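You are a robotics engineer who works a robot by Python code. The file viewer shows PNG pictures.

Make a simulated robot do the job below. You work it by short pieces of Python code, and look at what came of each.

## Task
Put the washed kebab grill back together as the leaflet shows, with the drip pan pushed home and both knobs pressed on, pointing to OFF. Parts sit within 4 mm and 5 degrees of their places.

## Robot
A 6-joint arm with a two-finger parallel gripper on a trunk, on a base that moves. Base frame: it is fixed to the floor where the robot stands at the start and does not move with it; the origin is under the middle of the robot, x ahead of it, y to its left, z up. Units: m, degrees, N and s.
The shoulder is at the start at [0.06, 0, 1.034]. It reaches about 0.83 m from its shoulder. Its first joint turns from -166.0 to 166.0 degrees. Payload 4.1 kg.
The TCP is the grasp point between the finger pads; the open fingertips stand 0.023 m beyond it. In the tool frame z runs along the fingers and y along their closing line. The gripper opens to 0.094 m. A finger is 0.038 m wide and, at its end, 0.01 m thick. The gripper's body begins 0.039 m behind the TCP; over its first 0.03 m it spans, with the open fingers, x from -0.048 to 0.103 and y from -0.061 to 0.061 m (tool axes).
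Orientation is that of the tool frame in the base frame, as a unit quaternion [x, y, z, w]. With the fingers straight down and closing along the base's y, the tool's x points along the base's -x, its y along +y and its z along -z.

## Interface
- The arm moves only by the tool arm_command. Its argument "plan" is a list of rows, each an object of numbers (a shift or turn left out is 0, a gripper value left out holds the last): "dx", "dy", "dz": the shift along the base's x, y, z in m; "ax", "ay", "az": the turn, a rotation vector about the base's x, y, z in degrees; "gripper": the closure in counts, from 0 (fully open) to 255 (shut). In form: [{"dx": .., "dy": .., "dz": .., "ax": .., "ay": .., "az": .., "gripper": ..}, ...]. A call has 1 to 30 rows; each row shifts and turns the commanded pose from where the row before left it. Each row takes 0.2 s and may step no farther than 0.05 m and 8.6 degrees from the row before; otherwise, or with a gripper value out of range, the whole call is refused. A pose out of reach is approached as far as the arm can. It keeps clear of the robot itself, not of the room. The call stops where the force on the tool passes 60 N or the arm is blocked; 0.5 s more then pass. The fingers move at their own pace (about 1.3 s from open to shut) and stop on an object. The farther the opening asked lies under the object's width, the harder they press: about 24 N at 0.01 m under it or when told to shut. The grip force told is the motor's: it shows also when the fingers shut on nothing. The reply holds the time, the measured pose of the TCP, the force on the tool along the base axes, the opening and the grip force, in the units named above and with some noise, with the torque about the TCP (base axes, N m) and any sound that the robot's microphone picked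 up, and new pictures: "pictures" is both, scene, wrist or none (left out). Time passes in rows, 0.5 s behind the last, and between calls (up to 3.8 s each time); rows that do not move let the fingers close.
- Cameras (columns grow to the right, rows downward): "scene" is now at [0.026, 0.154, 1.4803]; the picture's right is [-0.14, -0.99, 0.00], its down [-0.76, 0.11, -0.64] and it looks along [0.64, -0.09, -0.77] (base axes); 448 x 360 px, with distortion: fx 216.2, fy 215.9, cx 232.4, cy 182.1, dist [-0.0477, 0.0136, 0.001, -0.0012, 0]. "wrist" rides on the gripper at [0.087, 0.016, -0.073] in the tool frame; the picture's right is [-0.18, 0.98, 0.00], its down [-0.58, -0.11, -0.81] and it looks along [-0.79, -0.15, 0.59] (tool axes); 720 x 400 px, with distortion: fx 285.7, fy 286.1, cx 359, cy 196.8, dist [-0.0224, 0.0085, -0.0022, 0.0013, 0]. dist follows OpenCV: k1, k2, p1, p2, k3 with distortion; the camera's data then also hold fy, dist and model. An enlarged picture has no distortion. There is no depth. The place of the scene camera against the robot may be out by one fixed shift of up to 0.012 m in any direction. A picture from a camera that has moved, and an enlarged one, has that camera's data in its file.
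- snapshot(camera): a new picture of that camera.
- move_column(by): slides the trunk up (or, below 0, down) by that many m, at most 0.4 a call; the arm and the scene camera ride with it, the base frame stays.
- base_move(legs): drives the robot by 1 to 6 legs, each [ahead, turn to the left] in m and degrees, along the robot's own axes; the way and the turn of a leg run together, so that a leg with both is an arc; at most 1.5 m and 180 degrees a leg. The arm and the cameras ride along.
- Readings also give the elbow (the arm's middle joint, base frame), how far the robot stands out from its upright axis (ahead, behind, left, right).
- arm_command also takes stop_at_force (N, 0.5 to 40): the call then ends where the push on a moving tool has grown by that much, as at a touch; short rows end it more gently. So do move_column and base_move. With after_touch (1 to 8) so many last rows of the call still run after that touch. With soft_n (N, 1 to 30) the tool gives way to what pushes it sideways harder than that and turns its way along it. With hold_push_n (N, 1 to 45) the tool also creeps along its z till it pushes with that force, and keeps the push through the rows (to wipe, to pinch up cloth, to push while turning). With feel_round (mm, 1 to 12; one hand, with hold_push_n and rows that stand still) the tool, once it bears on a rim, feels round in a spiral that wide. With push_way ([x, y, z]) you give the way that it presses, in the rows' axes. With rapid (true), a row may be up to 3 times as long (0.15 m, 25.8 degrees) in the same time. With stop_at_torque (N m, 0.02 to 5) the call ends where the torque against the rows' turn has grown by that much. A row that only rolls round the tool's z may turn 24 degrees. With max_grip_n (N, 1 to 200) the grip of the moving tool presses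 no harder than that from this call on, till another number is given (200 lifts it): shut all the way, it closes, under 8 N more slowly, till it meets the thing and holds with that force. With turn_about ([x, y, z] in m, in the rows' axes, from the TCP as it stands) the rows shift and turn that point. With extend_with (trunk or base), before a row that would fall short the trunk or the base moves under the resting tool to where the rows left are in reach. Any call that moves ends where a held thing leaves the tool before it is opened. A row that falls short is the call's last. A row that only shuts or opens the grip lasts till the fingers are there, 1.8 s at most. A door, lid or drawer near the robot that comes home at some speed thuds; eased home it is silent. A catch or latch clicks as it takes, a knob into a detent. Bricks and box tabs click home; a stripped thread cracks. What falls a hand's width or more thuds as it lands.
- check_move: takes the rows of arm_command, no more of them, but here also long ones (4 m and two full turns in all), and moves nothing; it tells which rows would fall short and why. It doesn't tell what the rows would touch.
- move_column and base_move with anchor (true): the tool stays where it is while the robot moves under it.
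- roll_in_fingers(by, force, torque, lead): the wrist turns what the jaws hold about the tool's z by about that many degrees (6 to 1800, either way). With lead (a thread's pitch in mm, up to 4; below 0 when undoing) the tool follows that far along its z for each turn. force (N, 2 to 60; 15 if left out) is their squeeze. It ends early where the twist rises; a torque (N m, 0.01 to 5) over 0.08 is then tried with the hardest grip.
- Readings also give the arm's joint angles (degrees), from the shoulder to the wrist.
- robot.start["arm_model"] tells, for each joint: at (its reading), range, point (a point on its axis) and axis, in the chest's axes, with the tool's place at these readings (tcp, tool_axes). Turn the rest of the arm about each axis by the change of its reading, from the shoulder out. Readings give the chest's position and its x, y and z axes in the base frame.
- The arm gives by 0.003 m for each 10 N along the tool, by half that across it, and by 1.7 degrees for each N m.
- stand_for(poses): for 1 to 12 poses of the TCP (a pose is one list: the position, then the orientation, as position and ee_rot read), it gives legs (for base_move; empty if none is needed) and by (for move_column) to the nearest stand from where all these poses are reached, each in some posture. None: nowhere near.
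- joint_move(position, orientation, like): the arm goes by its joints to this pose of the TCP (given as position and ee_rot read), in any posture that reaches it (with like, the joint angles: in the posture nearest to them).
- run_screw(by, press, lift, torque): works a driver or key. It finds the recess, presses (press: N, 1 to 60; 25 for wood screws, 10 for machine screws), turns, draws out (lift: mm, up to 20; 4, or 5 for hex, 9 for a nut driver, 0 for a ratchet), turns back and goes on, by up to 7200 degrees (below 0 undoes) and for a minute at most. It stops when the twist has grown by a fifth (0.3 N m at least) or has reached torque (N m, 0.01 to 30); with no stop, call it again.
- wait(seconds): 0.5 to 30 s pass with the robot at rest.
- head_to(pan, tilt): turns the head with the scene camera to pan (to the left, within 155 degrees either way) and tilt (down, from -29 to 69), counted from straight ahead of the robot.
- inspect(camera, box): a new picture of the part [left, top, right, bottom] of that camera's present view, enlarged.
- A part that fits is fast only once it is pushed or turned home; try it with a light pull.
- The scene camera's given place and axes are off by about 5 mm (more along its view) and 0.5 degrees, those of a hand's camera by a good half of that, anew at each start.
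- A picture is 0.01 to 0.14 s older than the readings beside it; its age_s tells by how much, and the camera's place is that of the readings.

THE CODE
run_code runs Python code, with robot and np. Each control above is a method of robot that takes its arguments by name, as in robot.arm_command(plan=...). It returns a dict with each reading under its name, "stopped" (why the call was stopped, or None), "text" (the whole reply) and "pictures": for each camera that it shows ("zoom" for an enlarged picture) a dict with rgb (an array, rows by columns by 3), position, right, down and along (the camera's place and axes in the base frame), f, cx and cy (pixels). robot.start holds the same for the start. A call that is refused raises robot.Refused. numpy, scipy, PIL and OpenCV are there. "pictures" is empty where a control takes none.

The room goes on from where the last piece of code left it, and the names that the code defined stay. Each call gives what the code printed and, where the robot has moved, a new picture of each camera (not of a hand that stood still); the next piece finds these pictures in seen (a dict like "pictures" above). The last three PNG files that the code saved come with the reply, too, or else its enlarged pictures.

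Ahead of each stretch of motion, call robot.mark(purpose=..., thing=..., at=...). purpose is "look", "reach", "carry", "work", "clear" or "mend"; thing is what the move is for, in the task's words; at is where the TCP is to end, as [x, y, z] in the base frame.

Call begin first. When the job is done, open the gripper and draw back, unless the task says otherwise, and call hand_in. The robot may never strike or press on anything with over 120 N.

Request:
begin()

```text
The code runs in /workdir/runs/start0.
clock: 0.0
position: [0.2585, -0.316, 1.196]
ee_rot: [0.0, 1.0, 0.0, 0.0]
contact_force: [0.8, 0.2, 0.3]
wrist_torque: [0.0, 0.02, -0.01]
opening: 0.0938
grip_force: 0.0
joint angles: [58.0, -0.4, 0.0, 91.9, 0.0, 88.5, -58.0]
elbow: [0.0788, -0.0306, 1.3442]
trunk travel left (down, up): [-0.464, 0.126]
robot x, y, heading: [0.0008, 0.0007, 0.0]
stands out: [0.309, 0.255, 0.276, 0.376]
chest position: [-0.0007, 0.0001, 1.0337]
chest axes: [[1.0, 0.0, 0.0], [0.0, 1.0, 0.0], [0.0, 0.0, 1.0]]
head pan, tilt: [-8.2, 50.1]
at 0 s; pictures: scene, wrist
```

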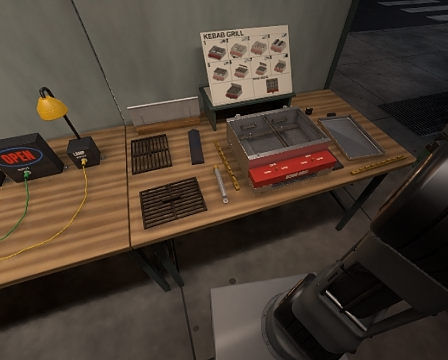

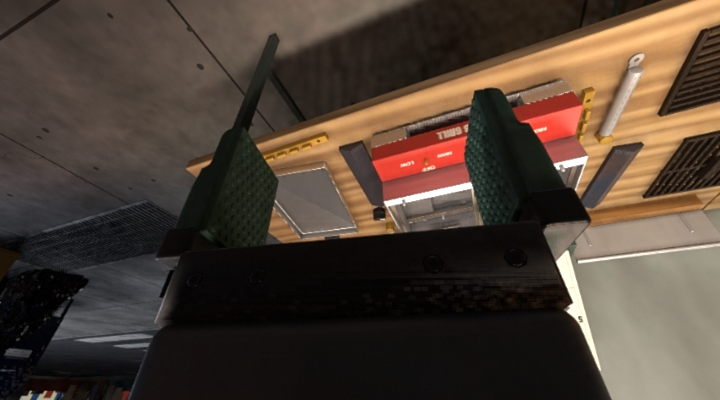

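```python
from PIL import Image
import cv2
print(robot.start.keys())
print(robot.start['arm_model'])
def sv(p,name,scale=1):
    im=Image.fromarray(p['rgb'] if isinstance(p,dict) else p)
    if scale!=1: im=im.resize((int(im.width*scale),int(im.height*scale)),Image.LANCZOS)
    im.save(name)
r=robot.inspect(camera='scene',box=[195,20,300,105]); z=r['pictures']['zoom']; print(z['rgb'].shape, {k:v for k,v in z.items() if k!='rgb'}); sv(z,'a.png')
r=robot.inspect(camera='scene',box=[120,90,270,235]); sv(r['pictures']['zoom'],'b.png')
r=robot.inspect(camera='scene',box=[215,80,415,200]); sv(r['pictures']['zoom'],'c.png')
```

```text
dict_keys(['stopped', 'text', 'clock', 'position', 'ee_rot', 'contact_force', 'wrist_torque', 'opening', 'grip_force', 'joint angles', 'elbow', 'trunk travel left (down, up)', 'robot x, y, heading', 'stands out', 'chest position', 'chest axes', 'head pan, tilt', 'pictures', 'arm_model'])
{'at': [57.95, -0.36, 0.0, 91.9, 0.0, 88.46, -57.96], 'range': [[-164.0, 164.0], [-84.0, 118.0], [0.0, 0.0], [2.0, 147.0], [-164.0, 164.0], [-115.0, 115.0], [-172.0, 172.0]], 'point': [[0.06, 0.0, -0.1608], [0.06, 0.0, 0.0001], [0.0597, 0.0005, 0.0937], [0.0782, -0.0291, 0.3125], [0.1359, -0.1212, 0.3458], [0.2574, -0.3153, 0.3396], [0.2574, -0.3153, 0.2696]], 'axis': [[0.0, 0.0, -1.0], [0.8476, 0.5306, 0.0], [0.0, 0.0, 0.0], [0.8476, 0.5306, 0.0], [0.5304, -0.8473, -0.0269], [0.8476, 0.5306, -0.0001], [-0.0001, 0.0, -1.0]], 'slides': [False, False, False, False, False, False, False], 'tcp': [0.2574, -0.3153, 0.1626], 'tool_axes': [[-1.0, 0.0, 0.0001], [0.0, 1.0, 0.0], [-0.0001, 0.0, -1.0]]}
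(358, 448, 3) {'position': array([0.026 , 0.154 , 1.4803]), 'right': array([-0.143 , -0.9897,  0.    ]), 'down': array([-0.7589,  0.1097, -0.6419]), 'along': array([ 0.6353, -0.0918, -0.7668]), 'f': 865.5, 'cx': 160.7, 'cy': 669.8, 'age_s': 0.03}
at 0 s; pictures: a.png, b.png, c.png
```

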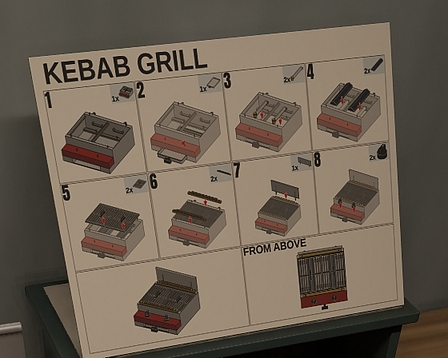

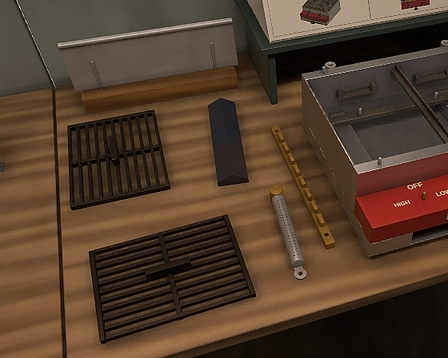

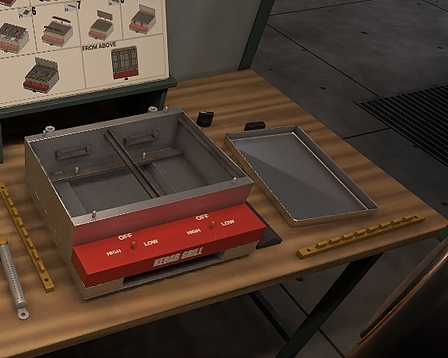

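```python
def zoom(box,cam='scene'):
    return robot.inspect(camera=cam,box=list(box))['pictures']['zoom']
for n,b in (('a',[200,33,248,71]),('b',[242,30,290,68]),('c',[203,56,251,94])):
    z=zoom(b); print(z['f']); sv(z,n+'.png',2.2)
```

```text
1933.4
1908.6
1963.0
at 0 s; pictures: a.png, b.png, c.png
```

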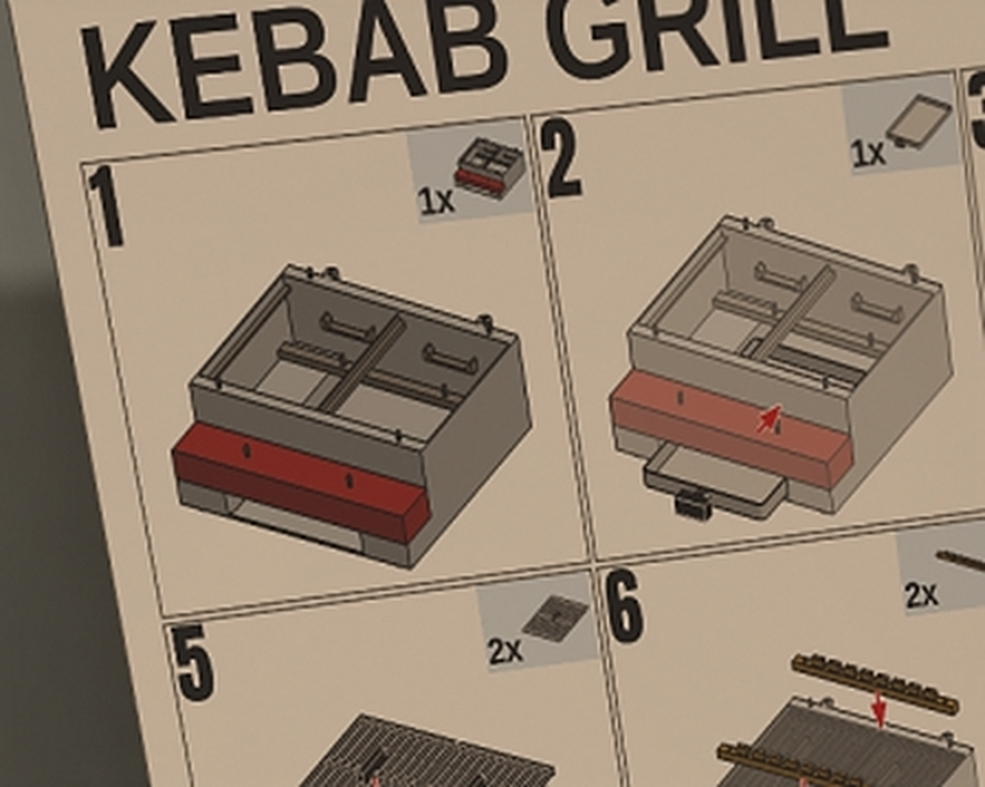

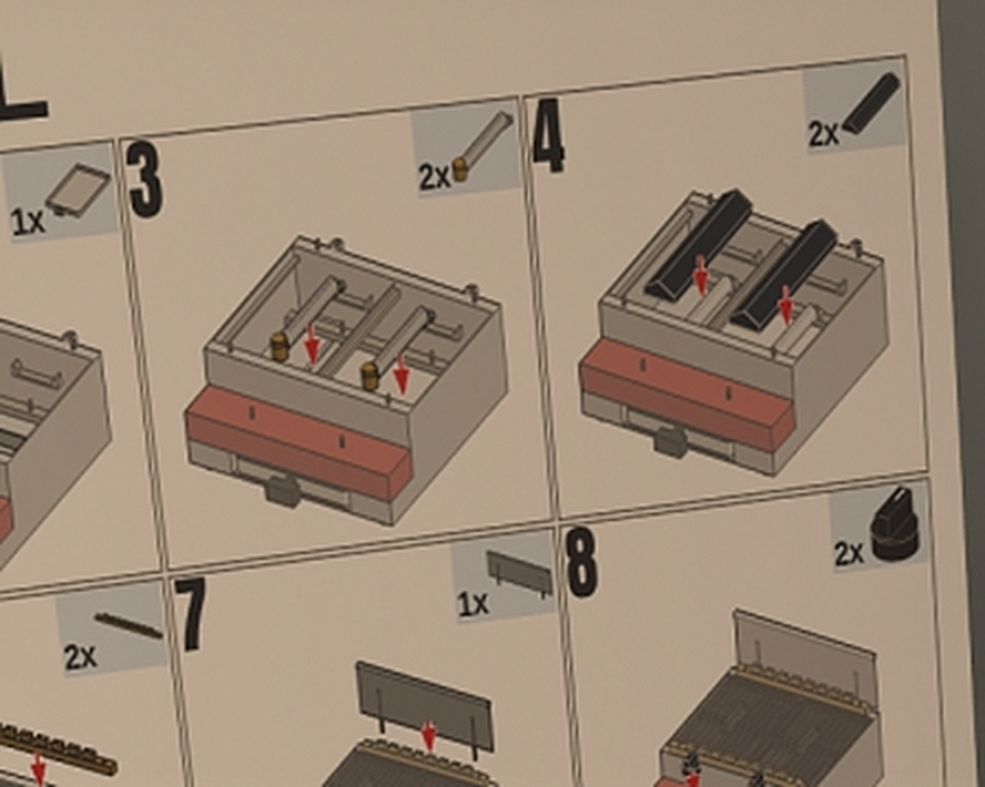

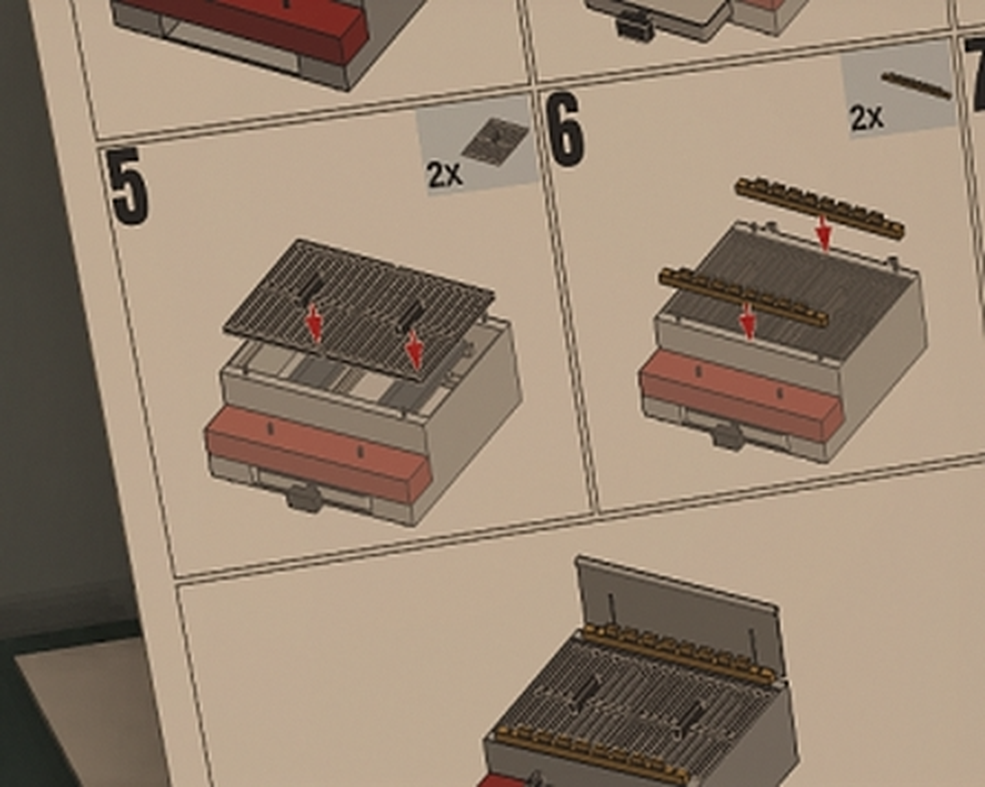

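```python
for n,b in (('a',[246,52,292,88]),('b',[218,76,252,103]),('c',[255,72,290,100])):
    z=zoom(b); print(z['f']); sv(z,n+'.png',2.2)
```

```text
2043.9
2782.6
2650.4
at 0 s; pictures: a.png, b.png, c.png
```

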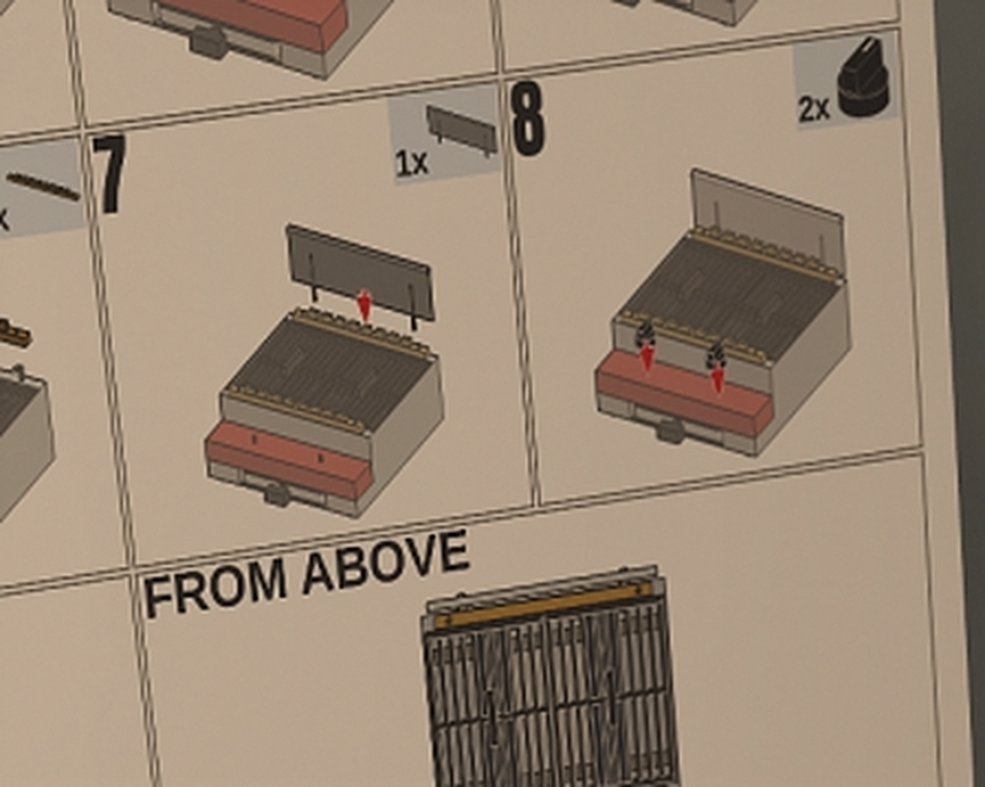

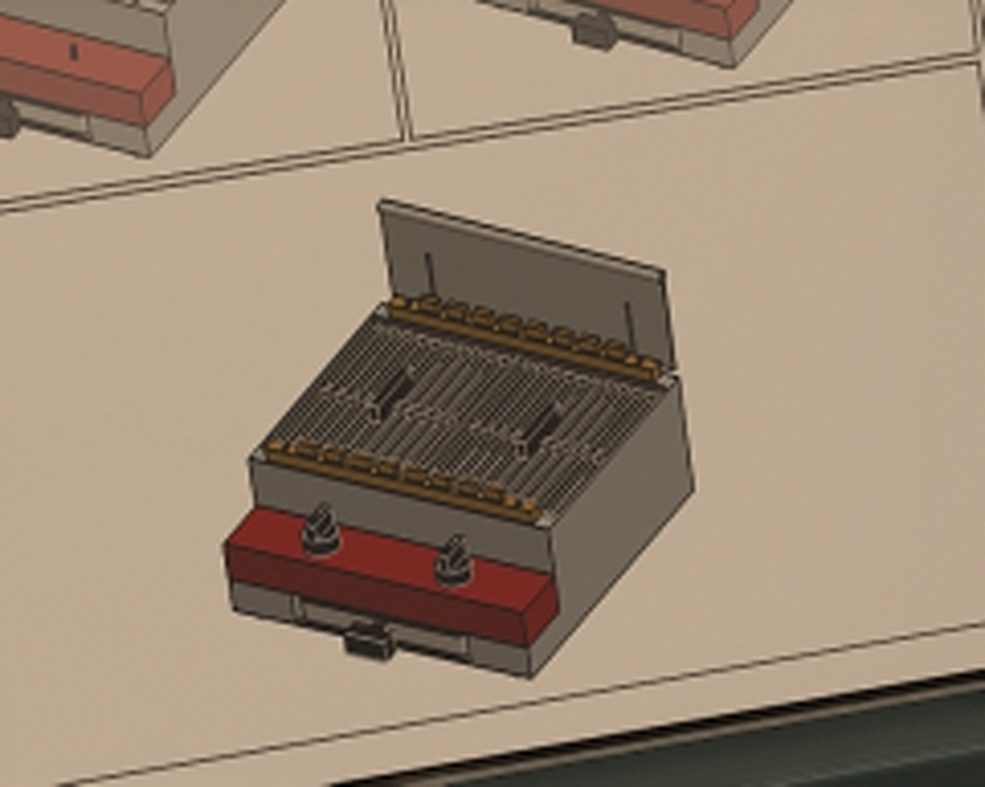

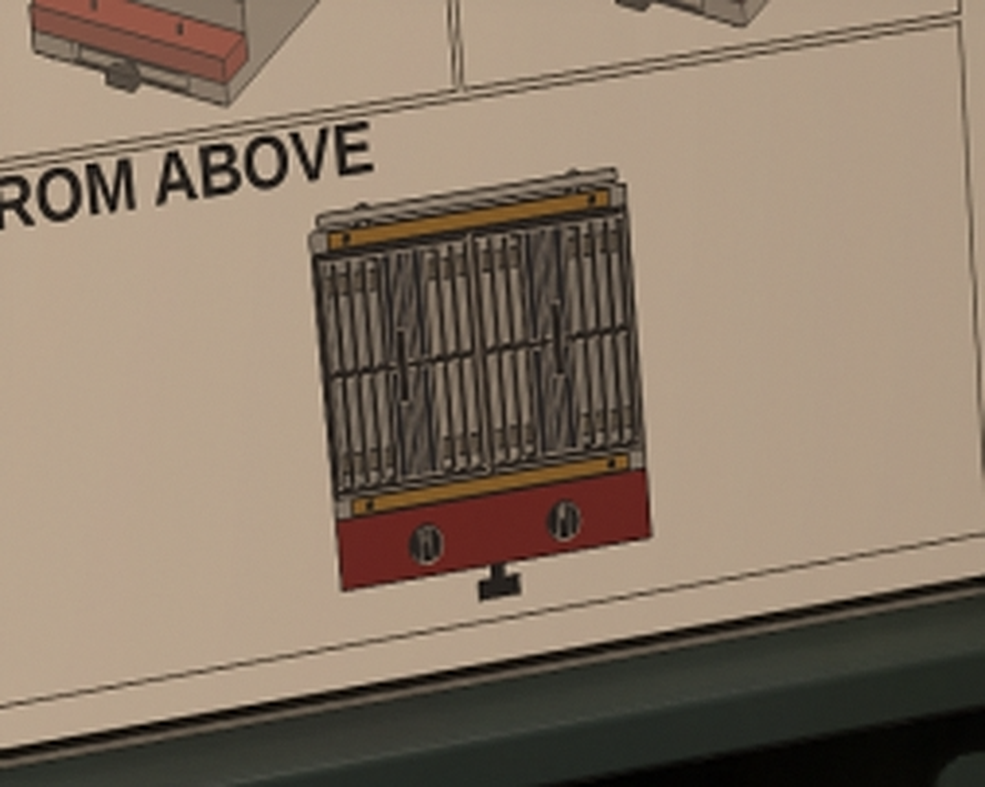

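```python
for n,b in (('a',[222,100,292,160]),('b',[272,95,342,155]),('c',[240,140,345,200])):
    z=zoom(b); print(z['f']); sv(z,n+'.png',2.2)
```

```text
1268.7
1252.7
907.0
at 0 s; pictures: a.png, b.png, c.png
```

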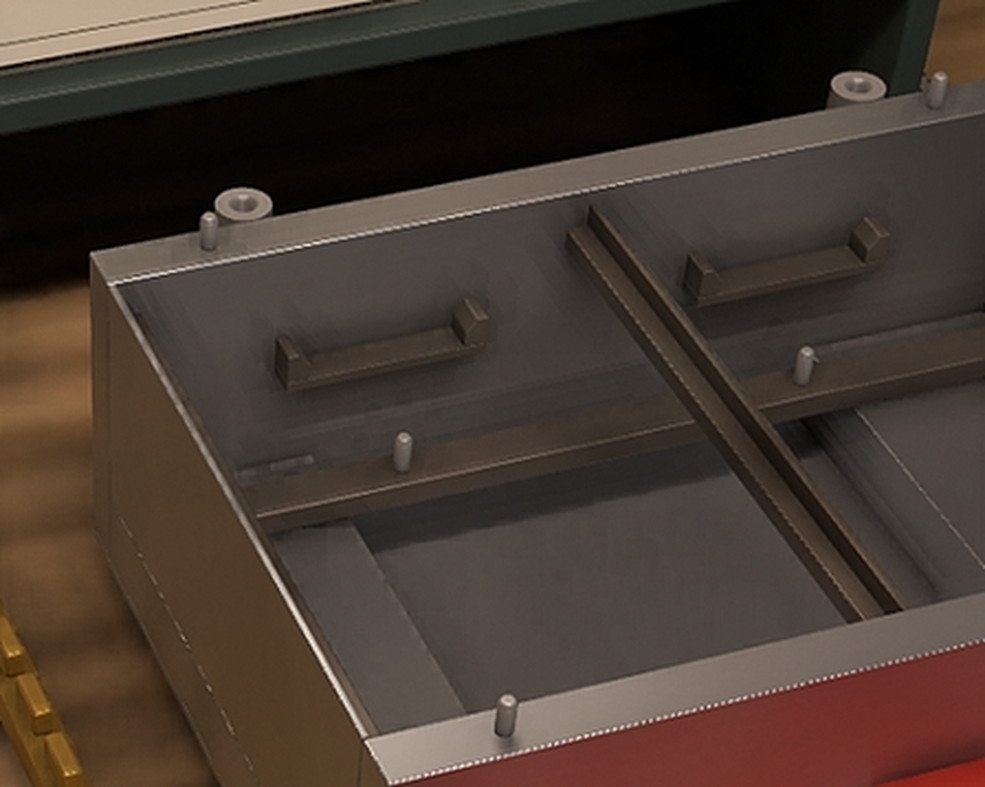

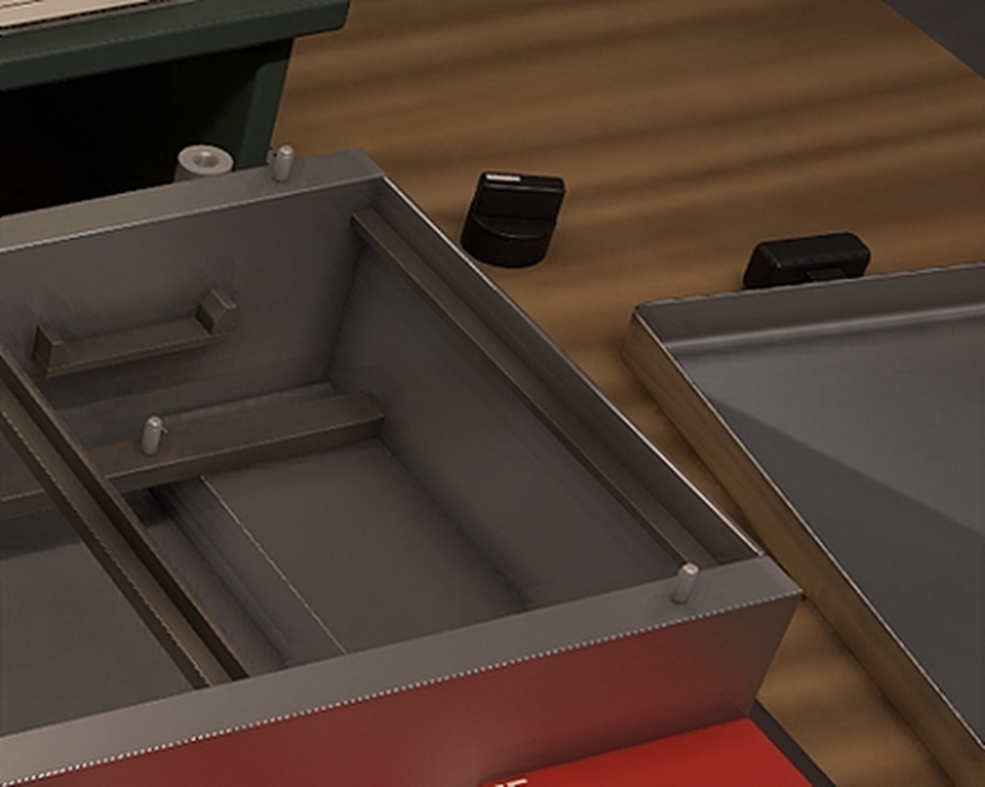

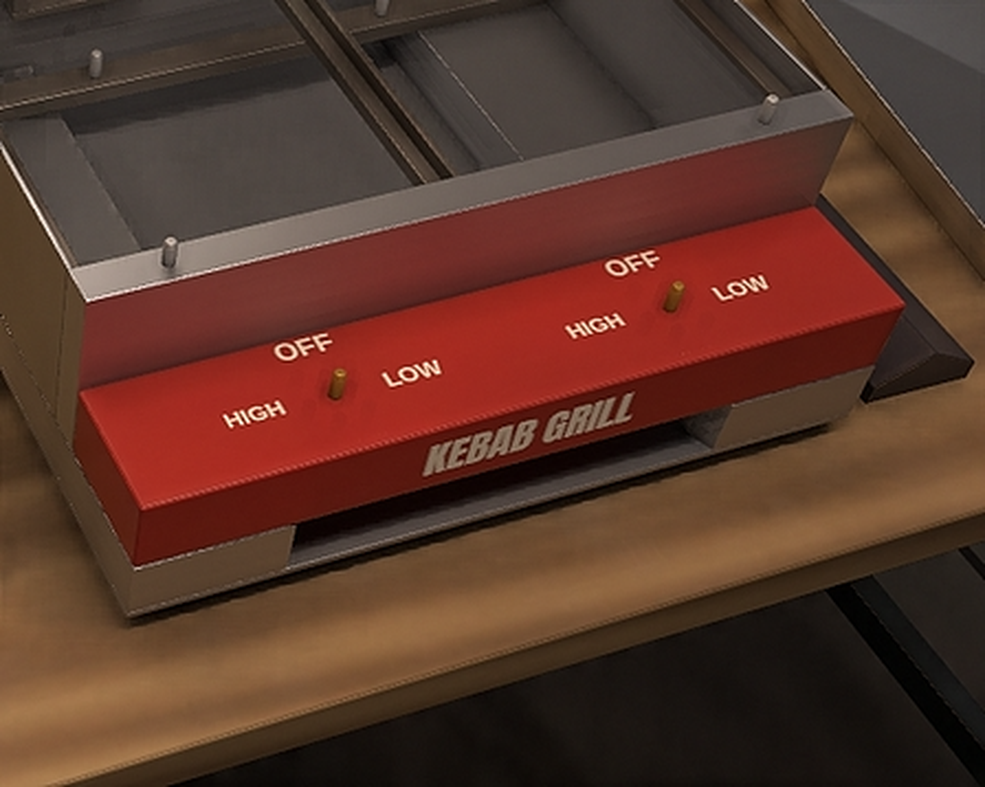

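```python
for n,b in (('a',[305,100,410,185]),('b',[180,120,255,210]),('c',[122,90,207,175])):
    z=zoom(b); print(z['f']); sv(z,n+'.png',2.2)
```

```text
871.6
854.7
891.4
at 0 s; pictures: a.png, b.png, c.png
```

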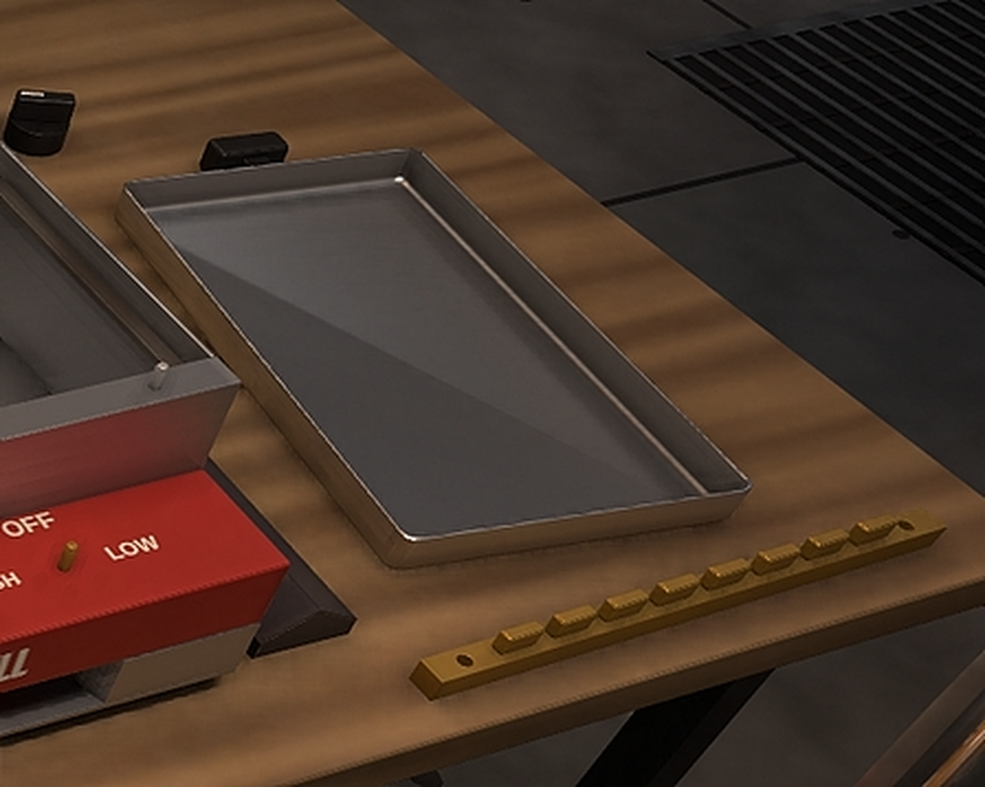

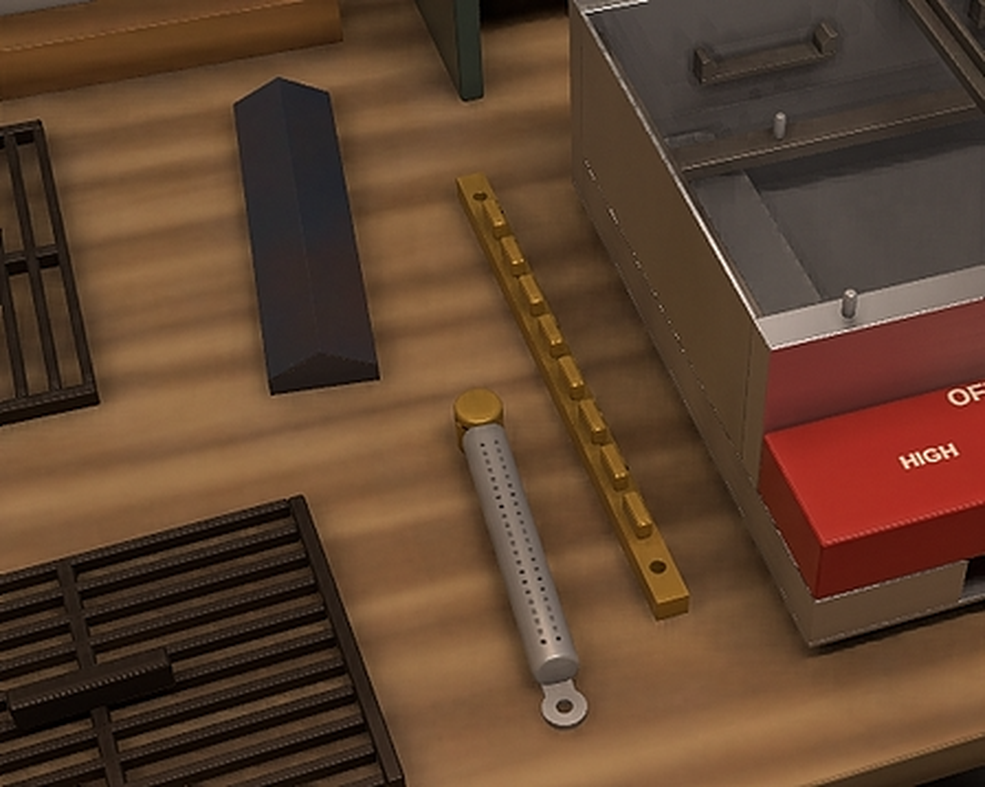

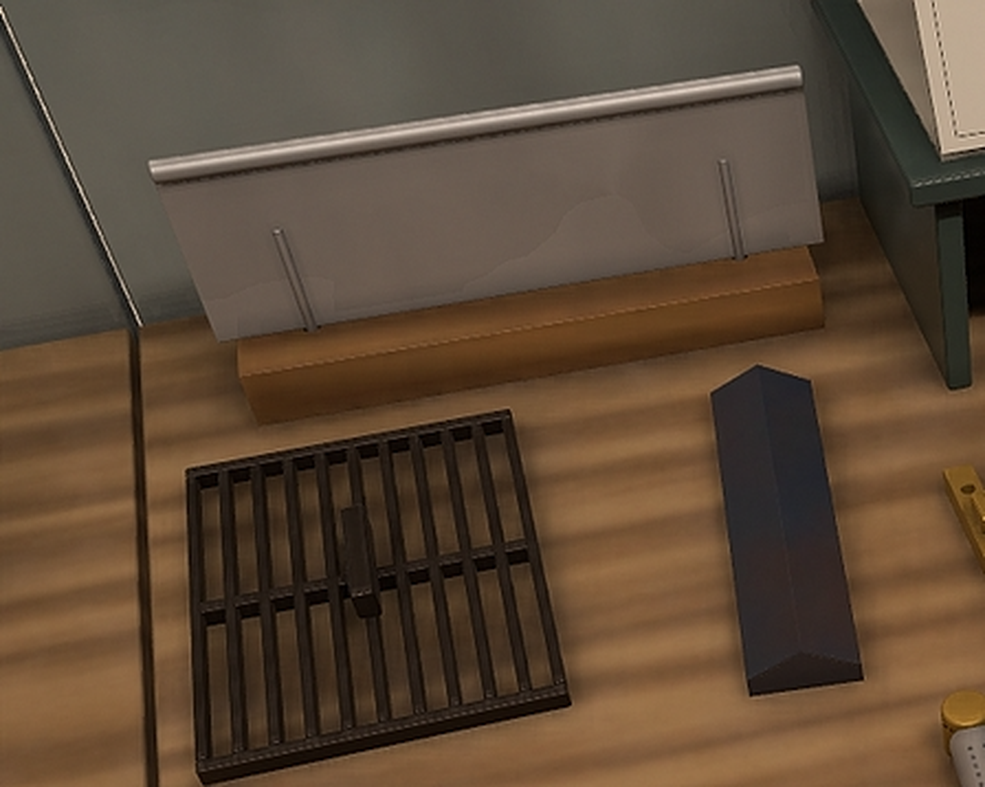

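```python
W0=robot.snapshot(camera='wrist')['pictures']['wrist']; S0=robot.snapshot(camera='scene')['pictures']['scene']
print({k:v for k,v in W0.items() if k!='rgb'}); print({k:v for k,v in S0.items() if k!='rgb'})
for n,b in (('a',[255,125,475,245]),('b',[350,170,480,245]),('c',[520,30,720,260])):
    z=zoom(b,'wrist'); print(z['f'],z['rgb'].shape); sv(z,n+'.png',1.5)
```

```text
{'position': array([ 0.1693, -0.2979,  1.2685]), 'right': array([ 1.851e-01,  9.827e-01, -3.000e-04]), 'down': array([ 0.5814, -0.1092,  0.8063]), 'along': array([ 0.7923, -0.1493, -0.5915]), 'f': 285.7, 'cx': 359.0, 'cy': 196.8, 'fy': 286.1, 'dist': array([-0.0224,  0.0085, -0.0022,  0.0013,  0.    ]), 'model': 'radial', 'age_s': 0.033}
{'position': array([0.026 , 0.154 , 1.4803]), 'right': array([-0.143 , -0.9897,  0.    ]), 'down': array([-0.7589,  0.1097, -0.6419]), 'along': array([ 0.6353, -0.0918, -0.7668]), 'f': 216.2, 'cx': 232.4, 'cy': 182.1, 'fy': 215.9, 'dist': array([-0.0477,  0.0136,  0.001 , -0.0012,  0.    ]), 'model': 'radial', 'age_s': 0.03}
930.9 (399, 720, 3)
1514.6 (399, 720, 3)
490.2 (399, 720, 3)
at 0 s; pictures: a.png, b.png, c.png
```

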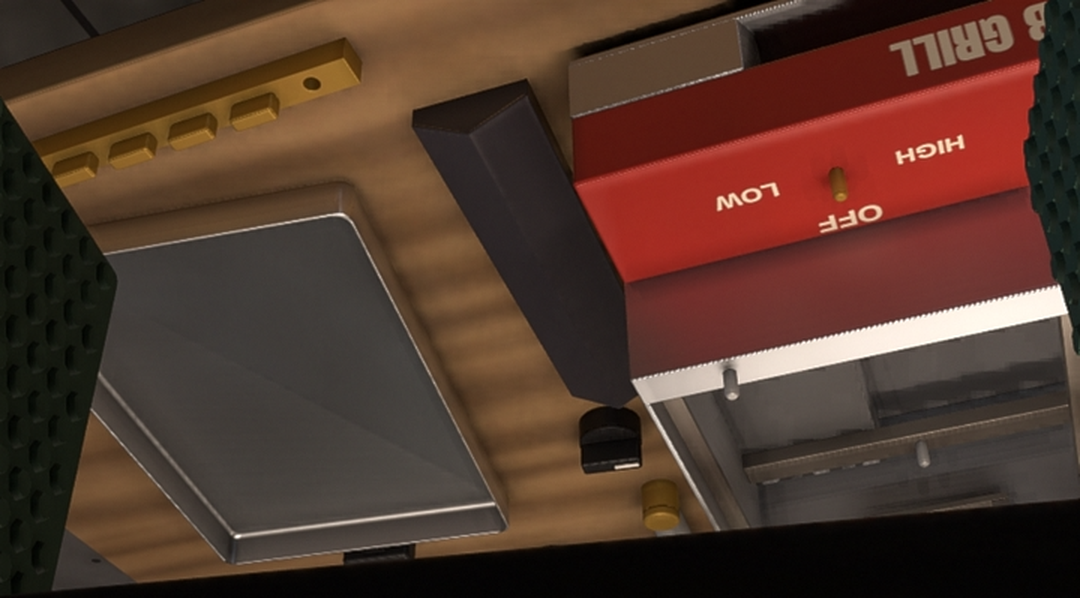

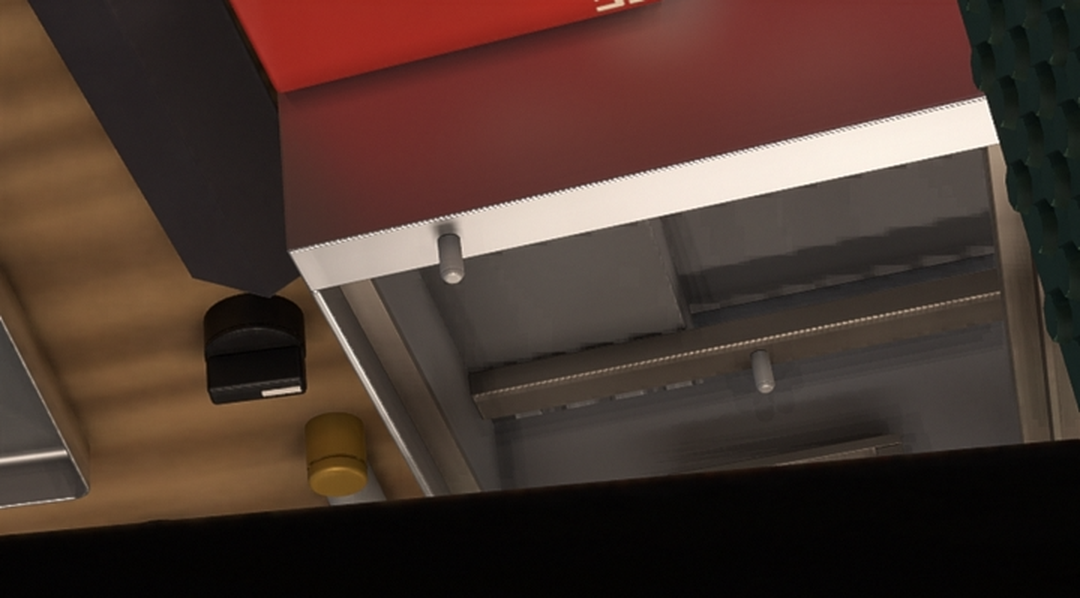

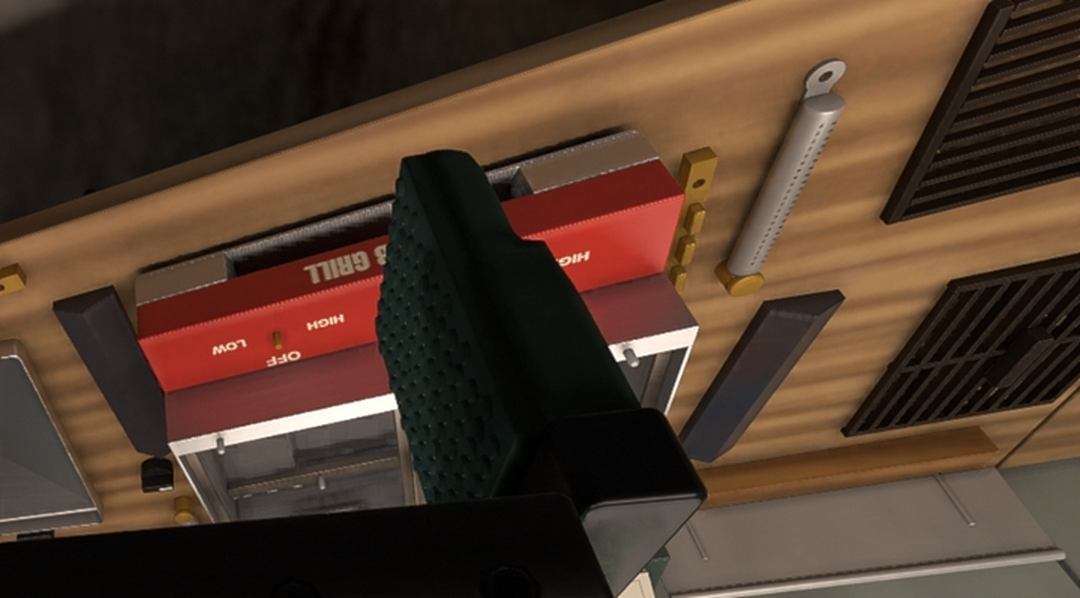

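```python
from scipy.spatial.transform import Rotation as Rot
from scipy.optimize import least_squares
from PIL import ImageDraw
np.set_printoptions(precision=4,suppress=True,linewidth=160)
P={}
def scaled(p,s):
    q=dict(p); im=Image.fromarray(p['rgb']); w,h=im.size; W,H=int(round(w*s)),int(round(h*s))
    q['rgb']=np.array(im.resize((W,H),Image.BICUBIC)); sx,sy=W/w,H/h
    q['f']=p['f']*sx; q['fy']=p.get('fy',p['f'])*sy; q['cx']=(p['cx']+.5)*sx-.5; q['cy']=(p['cy']+.5)*sy-.5
    return q
def show(p,name,gamma=1.0):
    a=p['rgb']
    if gamma!=1: a=(255*(a/255.)**gamma).astype(np.uint8)
    Image.fromarray(a).save(name+'.png')
def Z(name,box,cam='scene',s=None,gamma=1.0,save=True):
    z=zoom([float(b) for b in box],cam); z['cam']=cam
    q=scaled(z,s or (2.2 if cam=='scene' else 1.5)); P[name]=q
    if save: show(q,name,gamma)
    return q
def G(p): return P[p] if isinstance(p,str) else p
def RM(p): return np.array([p['right'],p['down'],p['along']]).T
def ray(p,u,v):
    p=G(p); x=(u-p['cx'])/p['f']; y=(v-p['cy'])/p.get('fy',p['f'])
    if p.get('dist') is not None:
        x,y=cv2.undistortPointsIter(np.array([[[x,y]]],float),np.eye(3),np.array(p['dist'],float),None,None,(3,50,1e-10))[0,0]
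    d=RM(p)@np.array([x,y,1.]); return np.array(p['position'],float),d/np.linalg.norm(d)
def onz(p,u,v,z):
    o,d=ray(p,u,v); return o+d*(z-o[2])/d[2]
def tri(*obs):
    A=np.zeros((3,3));b=np.zeros(3);rs=[ray(*o) for o in obs]
    for o,d in rs:
        M=np.eye(3)-np.outer(d,d);A+=M;b+=M@o
    X=np.linalg.solve(A,b)
    return X,np.array([np.linalg.norm(np.cross(X-o,d)) for o,d in rs])
def proj(p,X):
    p=G(p); X=np.asarray(X,float); c=(X-p['position'])@np.linalg.inv(RM(p)).T
    x=c[...,0]/c[...,2]; y=c[...,1]/c[...,2]
    if p.get('dist') is not None:
        k1,k2,p1,p2,k3=p['dist']; r2=x*x+y*y; f=1+k1*r2+k2*r2**2+k3*r2**3
        x,y=x*f+2*p1*x*y+p2*(r2+2*x*x), y*f+p1*(r2+2*y*y)+2*p2*x*y
    return np.stack([p['f']*x+p['cx'],p.get('fy',p['f'])*y+p['cy']],-1)
P['S0']=S0;P['W0']=W0
Z('s_front',[240,140,345,200],save=False); Z('w_r',[255,125,475,245],'wrist',save=False); Z('w_l',[520,30,720,260],'wrist',save=False)
Z('s_r',[305,100,410,185],save=False); Z('s_l',[180,120,255,210],save=False); Z('s_bl',[122,90,207,175],save=False)
Z('s_g1',[222,100,292,160],save=False); Z('s_g2',[272,95,342,155],save=False)
for n,a,b in [('stem R top',('s_front',678,286),('w_r',840,197)),('red FR top',('s_front',905,305),('w_r',577,185)),
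  ('rim FR',('s_front',853,117),('w_r',632,379)),('pin FR top',('s_front',773,98),('w_r',732,396)),
  ('railB hole',('s_r',465,660),('w_r',312,84)),('tentB corner',('s_r',355,632),('w_r',414,110)),
  ('burnerA eye',('s_l',565,706),('w_l',825,77)),('railA hole',('s_l',657,567),('w_l',699,184)),('red FL top',('s_front',139,511),('w_l',683,192)),
  ('rim FL',('s_front',86,301),('w_l',698,327)),('pin burner R',('s_g2',154,421),('w_r',924,463)),('pan FL',('s_r',410,538),('w_r',343,215))]:
    print(n,*tri(a,b))
```

```text
stem R top [ 0.5882 -0.2463  0.8952] [0.0009 0.0009]
red FR top [ 0.577  -0.348   0.8811] [0.0012 0.0012]
rim FR [ 0.6427 -0.336   0.9319] [0.0015 0.0015]
pin FR top [ 0.6444 -0.2961  0.9449] [0.0012 0.0012]
railB hole [ 0.5704 -0.463   0.8074] [0.0006 0.0006]
tentB corner [ 0.5996 -0.4242  0.8018] [0.0002 0.0002]
burnerA eye [0.4981 0.1118 0.8048] [0.0005 0.0005]
railA hole [0.563  0.0612 0.8139] [0.0001 0.0001]
red FL top [0.5098 0.0014 0.8806] [0.0002 0.0002]
rim FL [0.5747 0.0131 0.9349] [0.0006 0.0006]
pin burner R [ 0.8401 -0.198   0.8696] [0.0003 0.0003]
pan FL [ 0.6447 -0.4697  0.8173] [0.001 0.001]
at 0 s; pictures: 027_zoom.png, 028_zoom.png, 029_zoom.png
```

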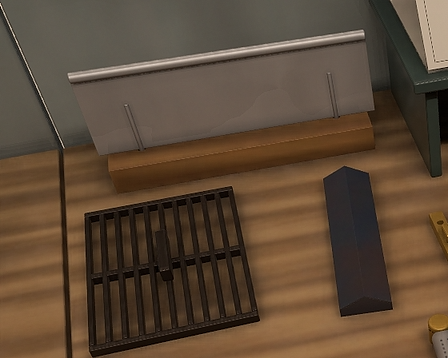

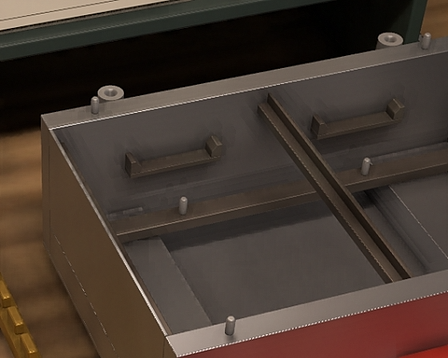

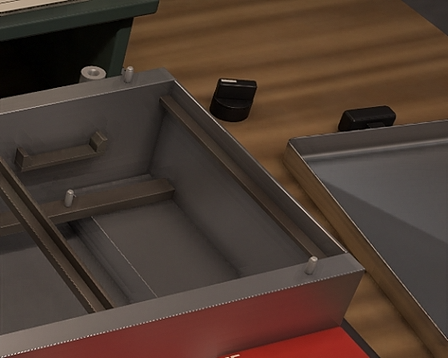

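```python
GO=np.array([0.5434,-0.1733,0.]); GY=10.9
def Rz(d): return Rot.from_euler('z',d,degrees=True).as_matrix()
def g2w(a,b=None,z=None):
    p=np.array([a,b,z],float) if b is not None else np.asarray(a,float)
    return p@Rz(GY).T+GO
def w2g(p): return (np.asarray(p,float)-GO)@Rz(GY)
def ortho(pics,z,a0,a1,b0,b1,res,name=None,grid=0.05,gamma=1.0,marks=()):
    # up = +a, left = +b
    A=np.arange(a1,a0,-res);B=np.arange(b1,b0,-res); aa,bb=np.meshgrid(A,B,indexing='ij')
    X=g2w(np.stack([aa,bb,np.full_like(aa,z)],-1)); out=np.zeros(aa.shape+(3,),np.uint8)
    for p in pics:
        p=G(p); uv=proj(p,X).astype(np.float32); h,w=p['rgb'].shape[:2]
        ok=(uv[...,0]>=0)&(uv[...,0]<w-1)&(uv[...,1]>=0)&(uv[...,1]<h-1)&(((X-p['position'])@p['along'])>0.02)
        out[ok]=cv2.remap(p['rgb'],uv[...,0],uv[...,1],cv2.INTER_CUBIC)[ok]
    if gamma!=1: out=(255*(out/255.)**gamma).astype(np.uint8)
    im=Image.fromarray(out); d=ImageDraw.Draw(im,'RGBA')
    if grid:
        for a in np.arange(np.ceil(a0/grid)*grid,a1,grid):
            y=(a1-a)/res; d.line([(0,y),(im.width,y)],fill=(0,255,255,70)); d.text((2,y-11),'%.3f'%a,fill=(255,255,0,255))
        for b in np.arange(np.ceil(b0/grid)*grid,b1,grid):
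            x=(b1-b)/res; d.line([(x,0),(x,im.height)],fill=(0,255,255,70)); d.text((x+2,2),'%.3f'%b,fill=(255,255,0,255))
    for a,b in marks:
        x=(b1-b)/res;y=(a1-a)/res; d.line([(x-6,y),(x+6,y)],fill=(255,0,255,255));d.line([(x,y-6),(x,y+6)],fill=(255,0,255,255))
    if name: im.save(name+'.png')
    return out
Z('s_ll',[130,160,235,240],save=False);Z('s_all',[110,80,420,250],save=False)
ortho(['S0','s_all','s_ll','s_bl','s_l','s_r','s_front','s_g1','s_g2'],0.802,-0.2,0.7,-0.75,0.8,0.0011,'a',0.1,0.7)
ortho(['W0','w_l','w_r'],0.802,-0.2,0.7,-0.75,0.8,0.0011,'b',0.1,0.7)
Z('c',[140,200,400,360],gamma=0.6)
print(w2g([0,0,0]))
```

```text
[-0.5008  0.2729  0.    ]
at 0 s; pictures: a.png, b.png, c.png
```

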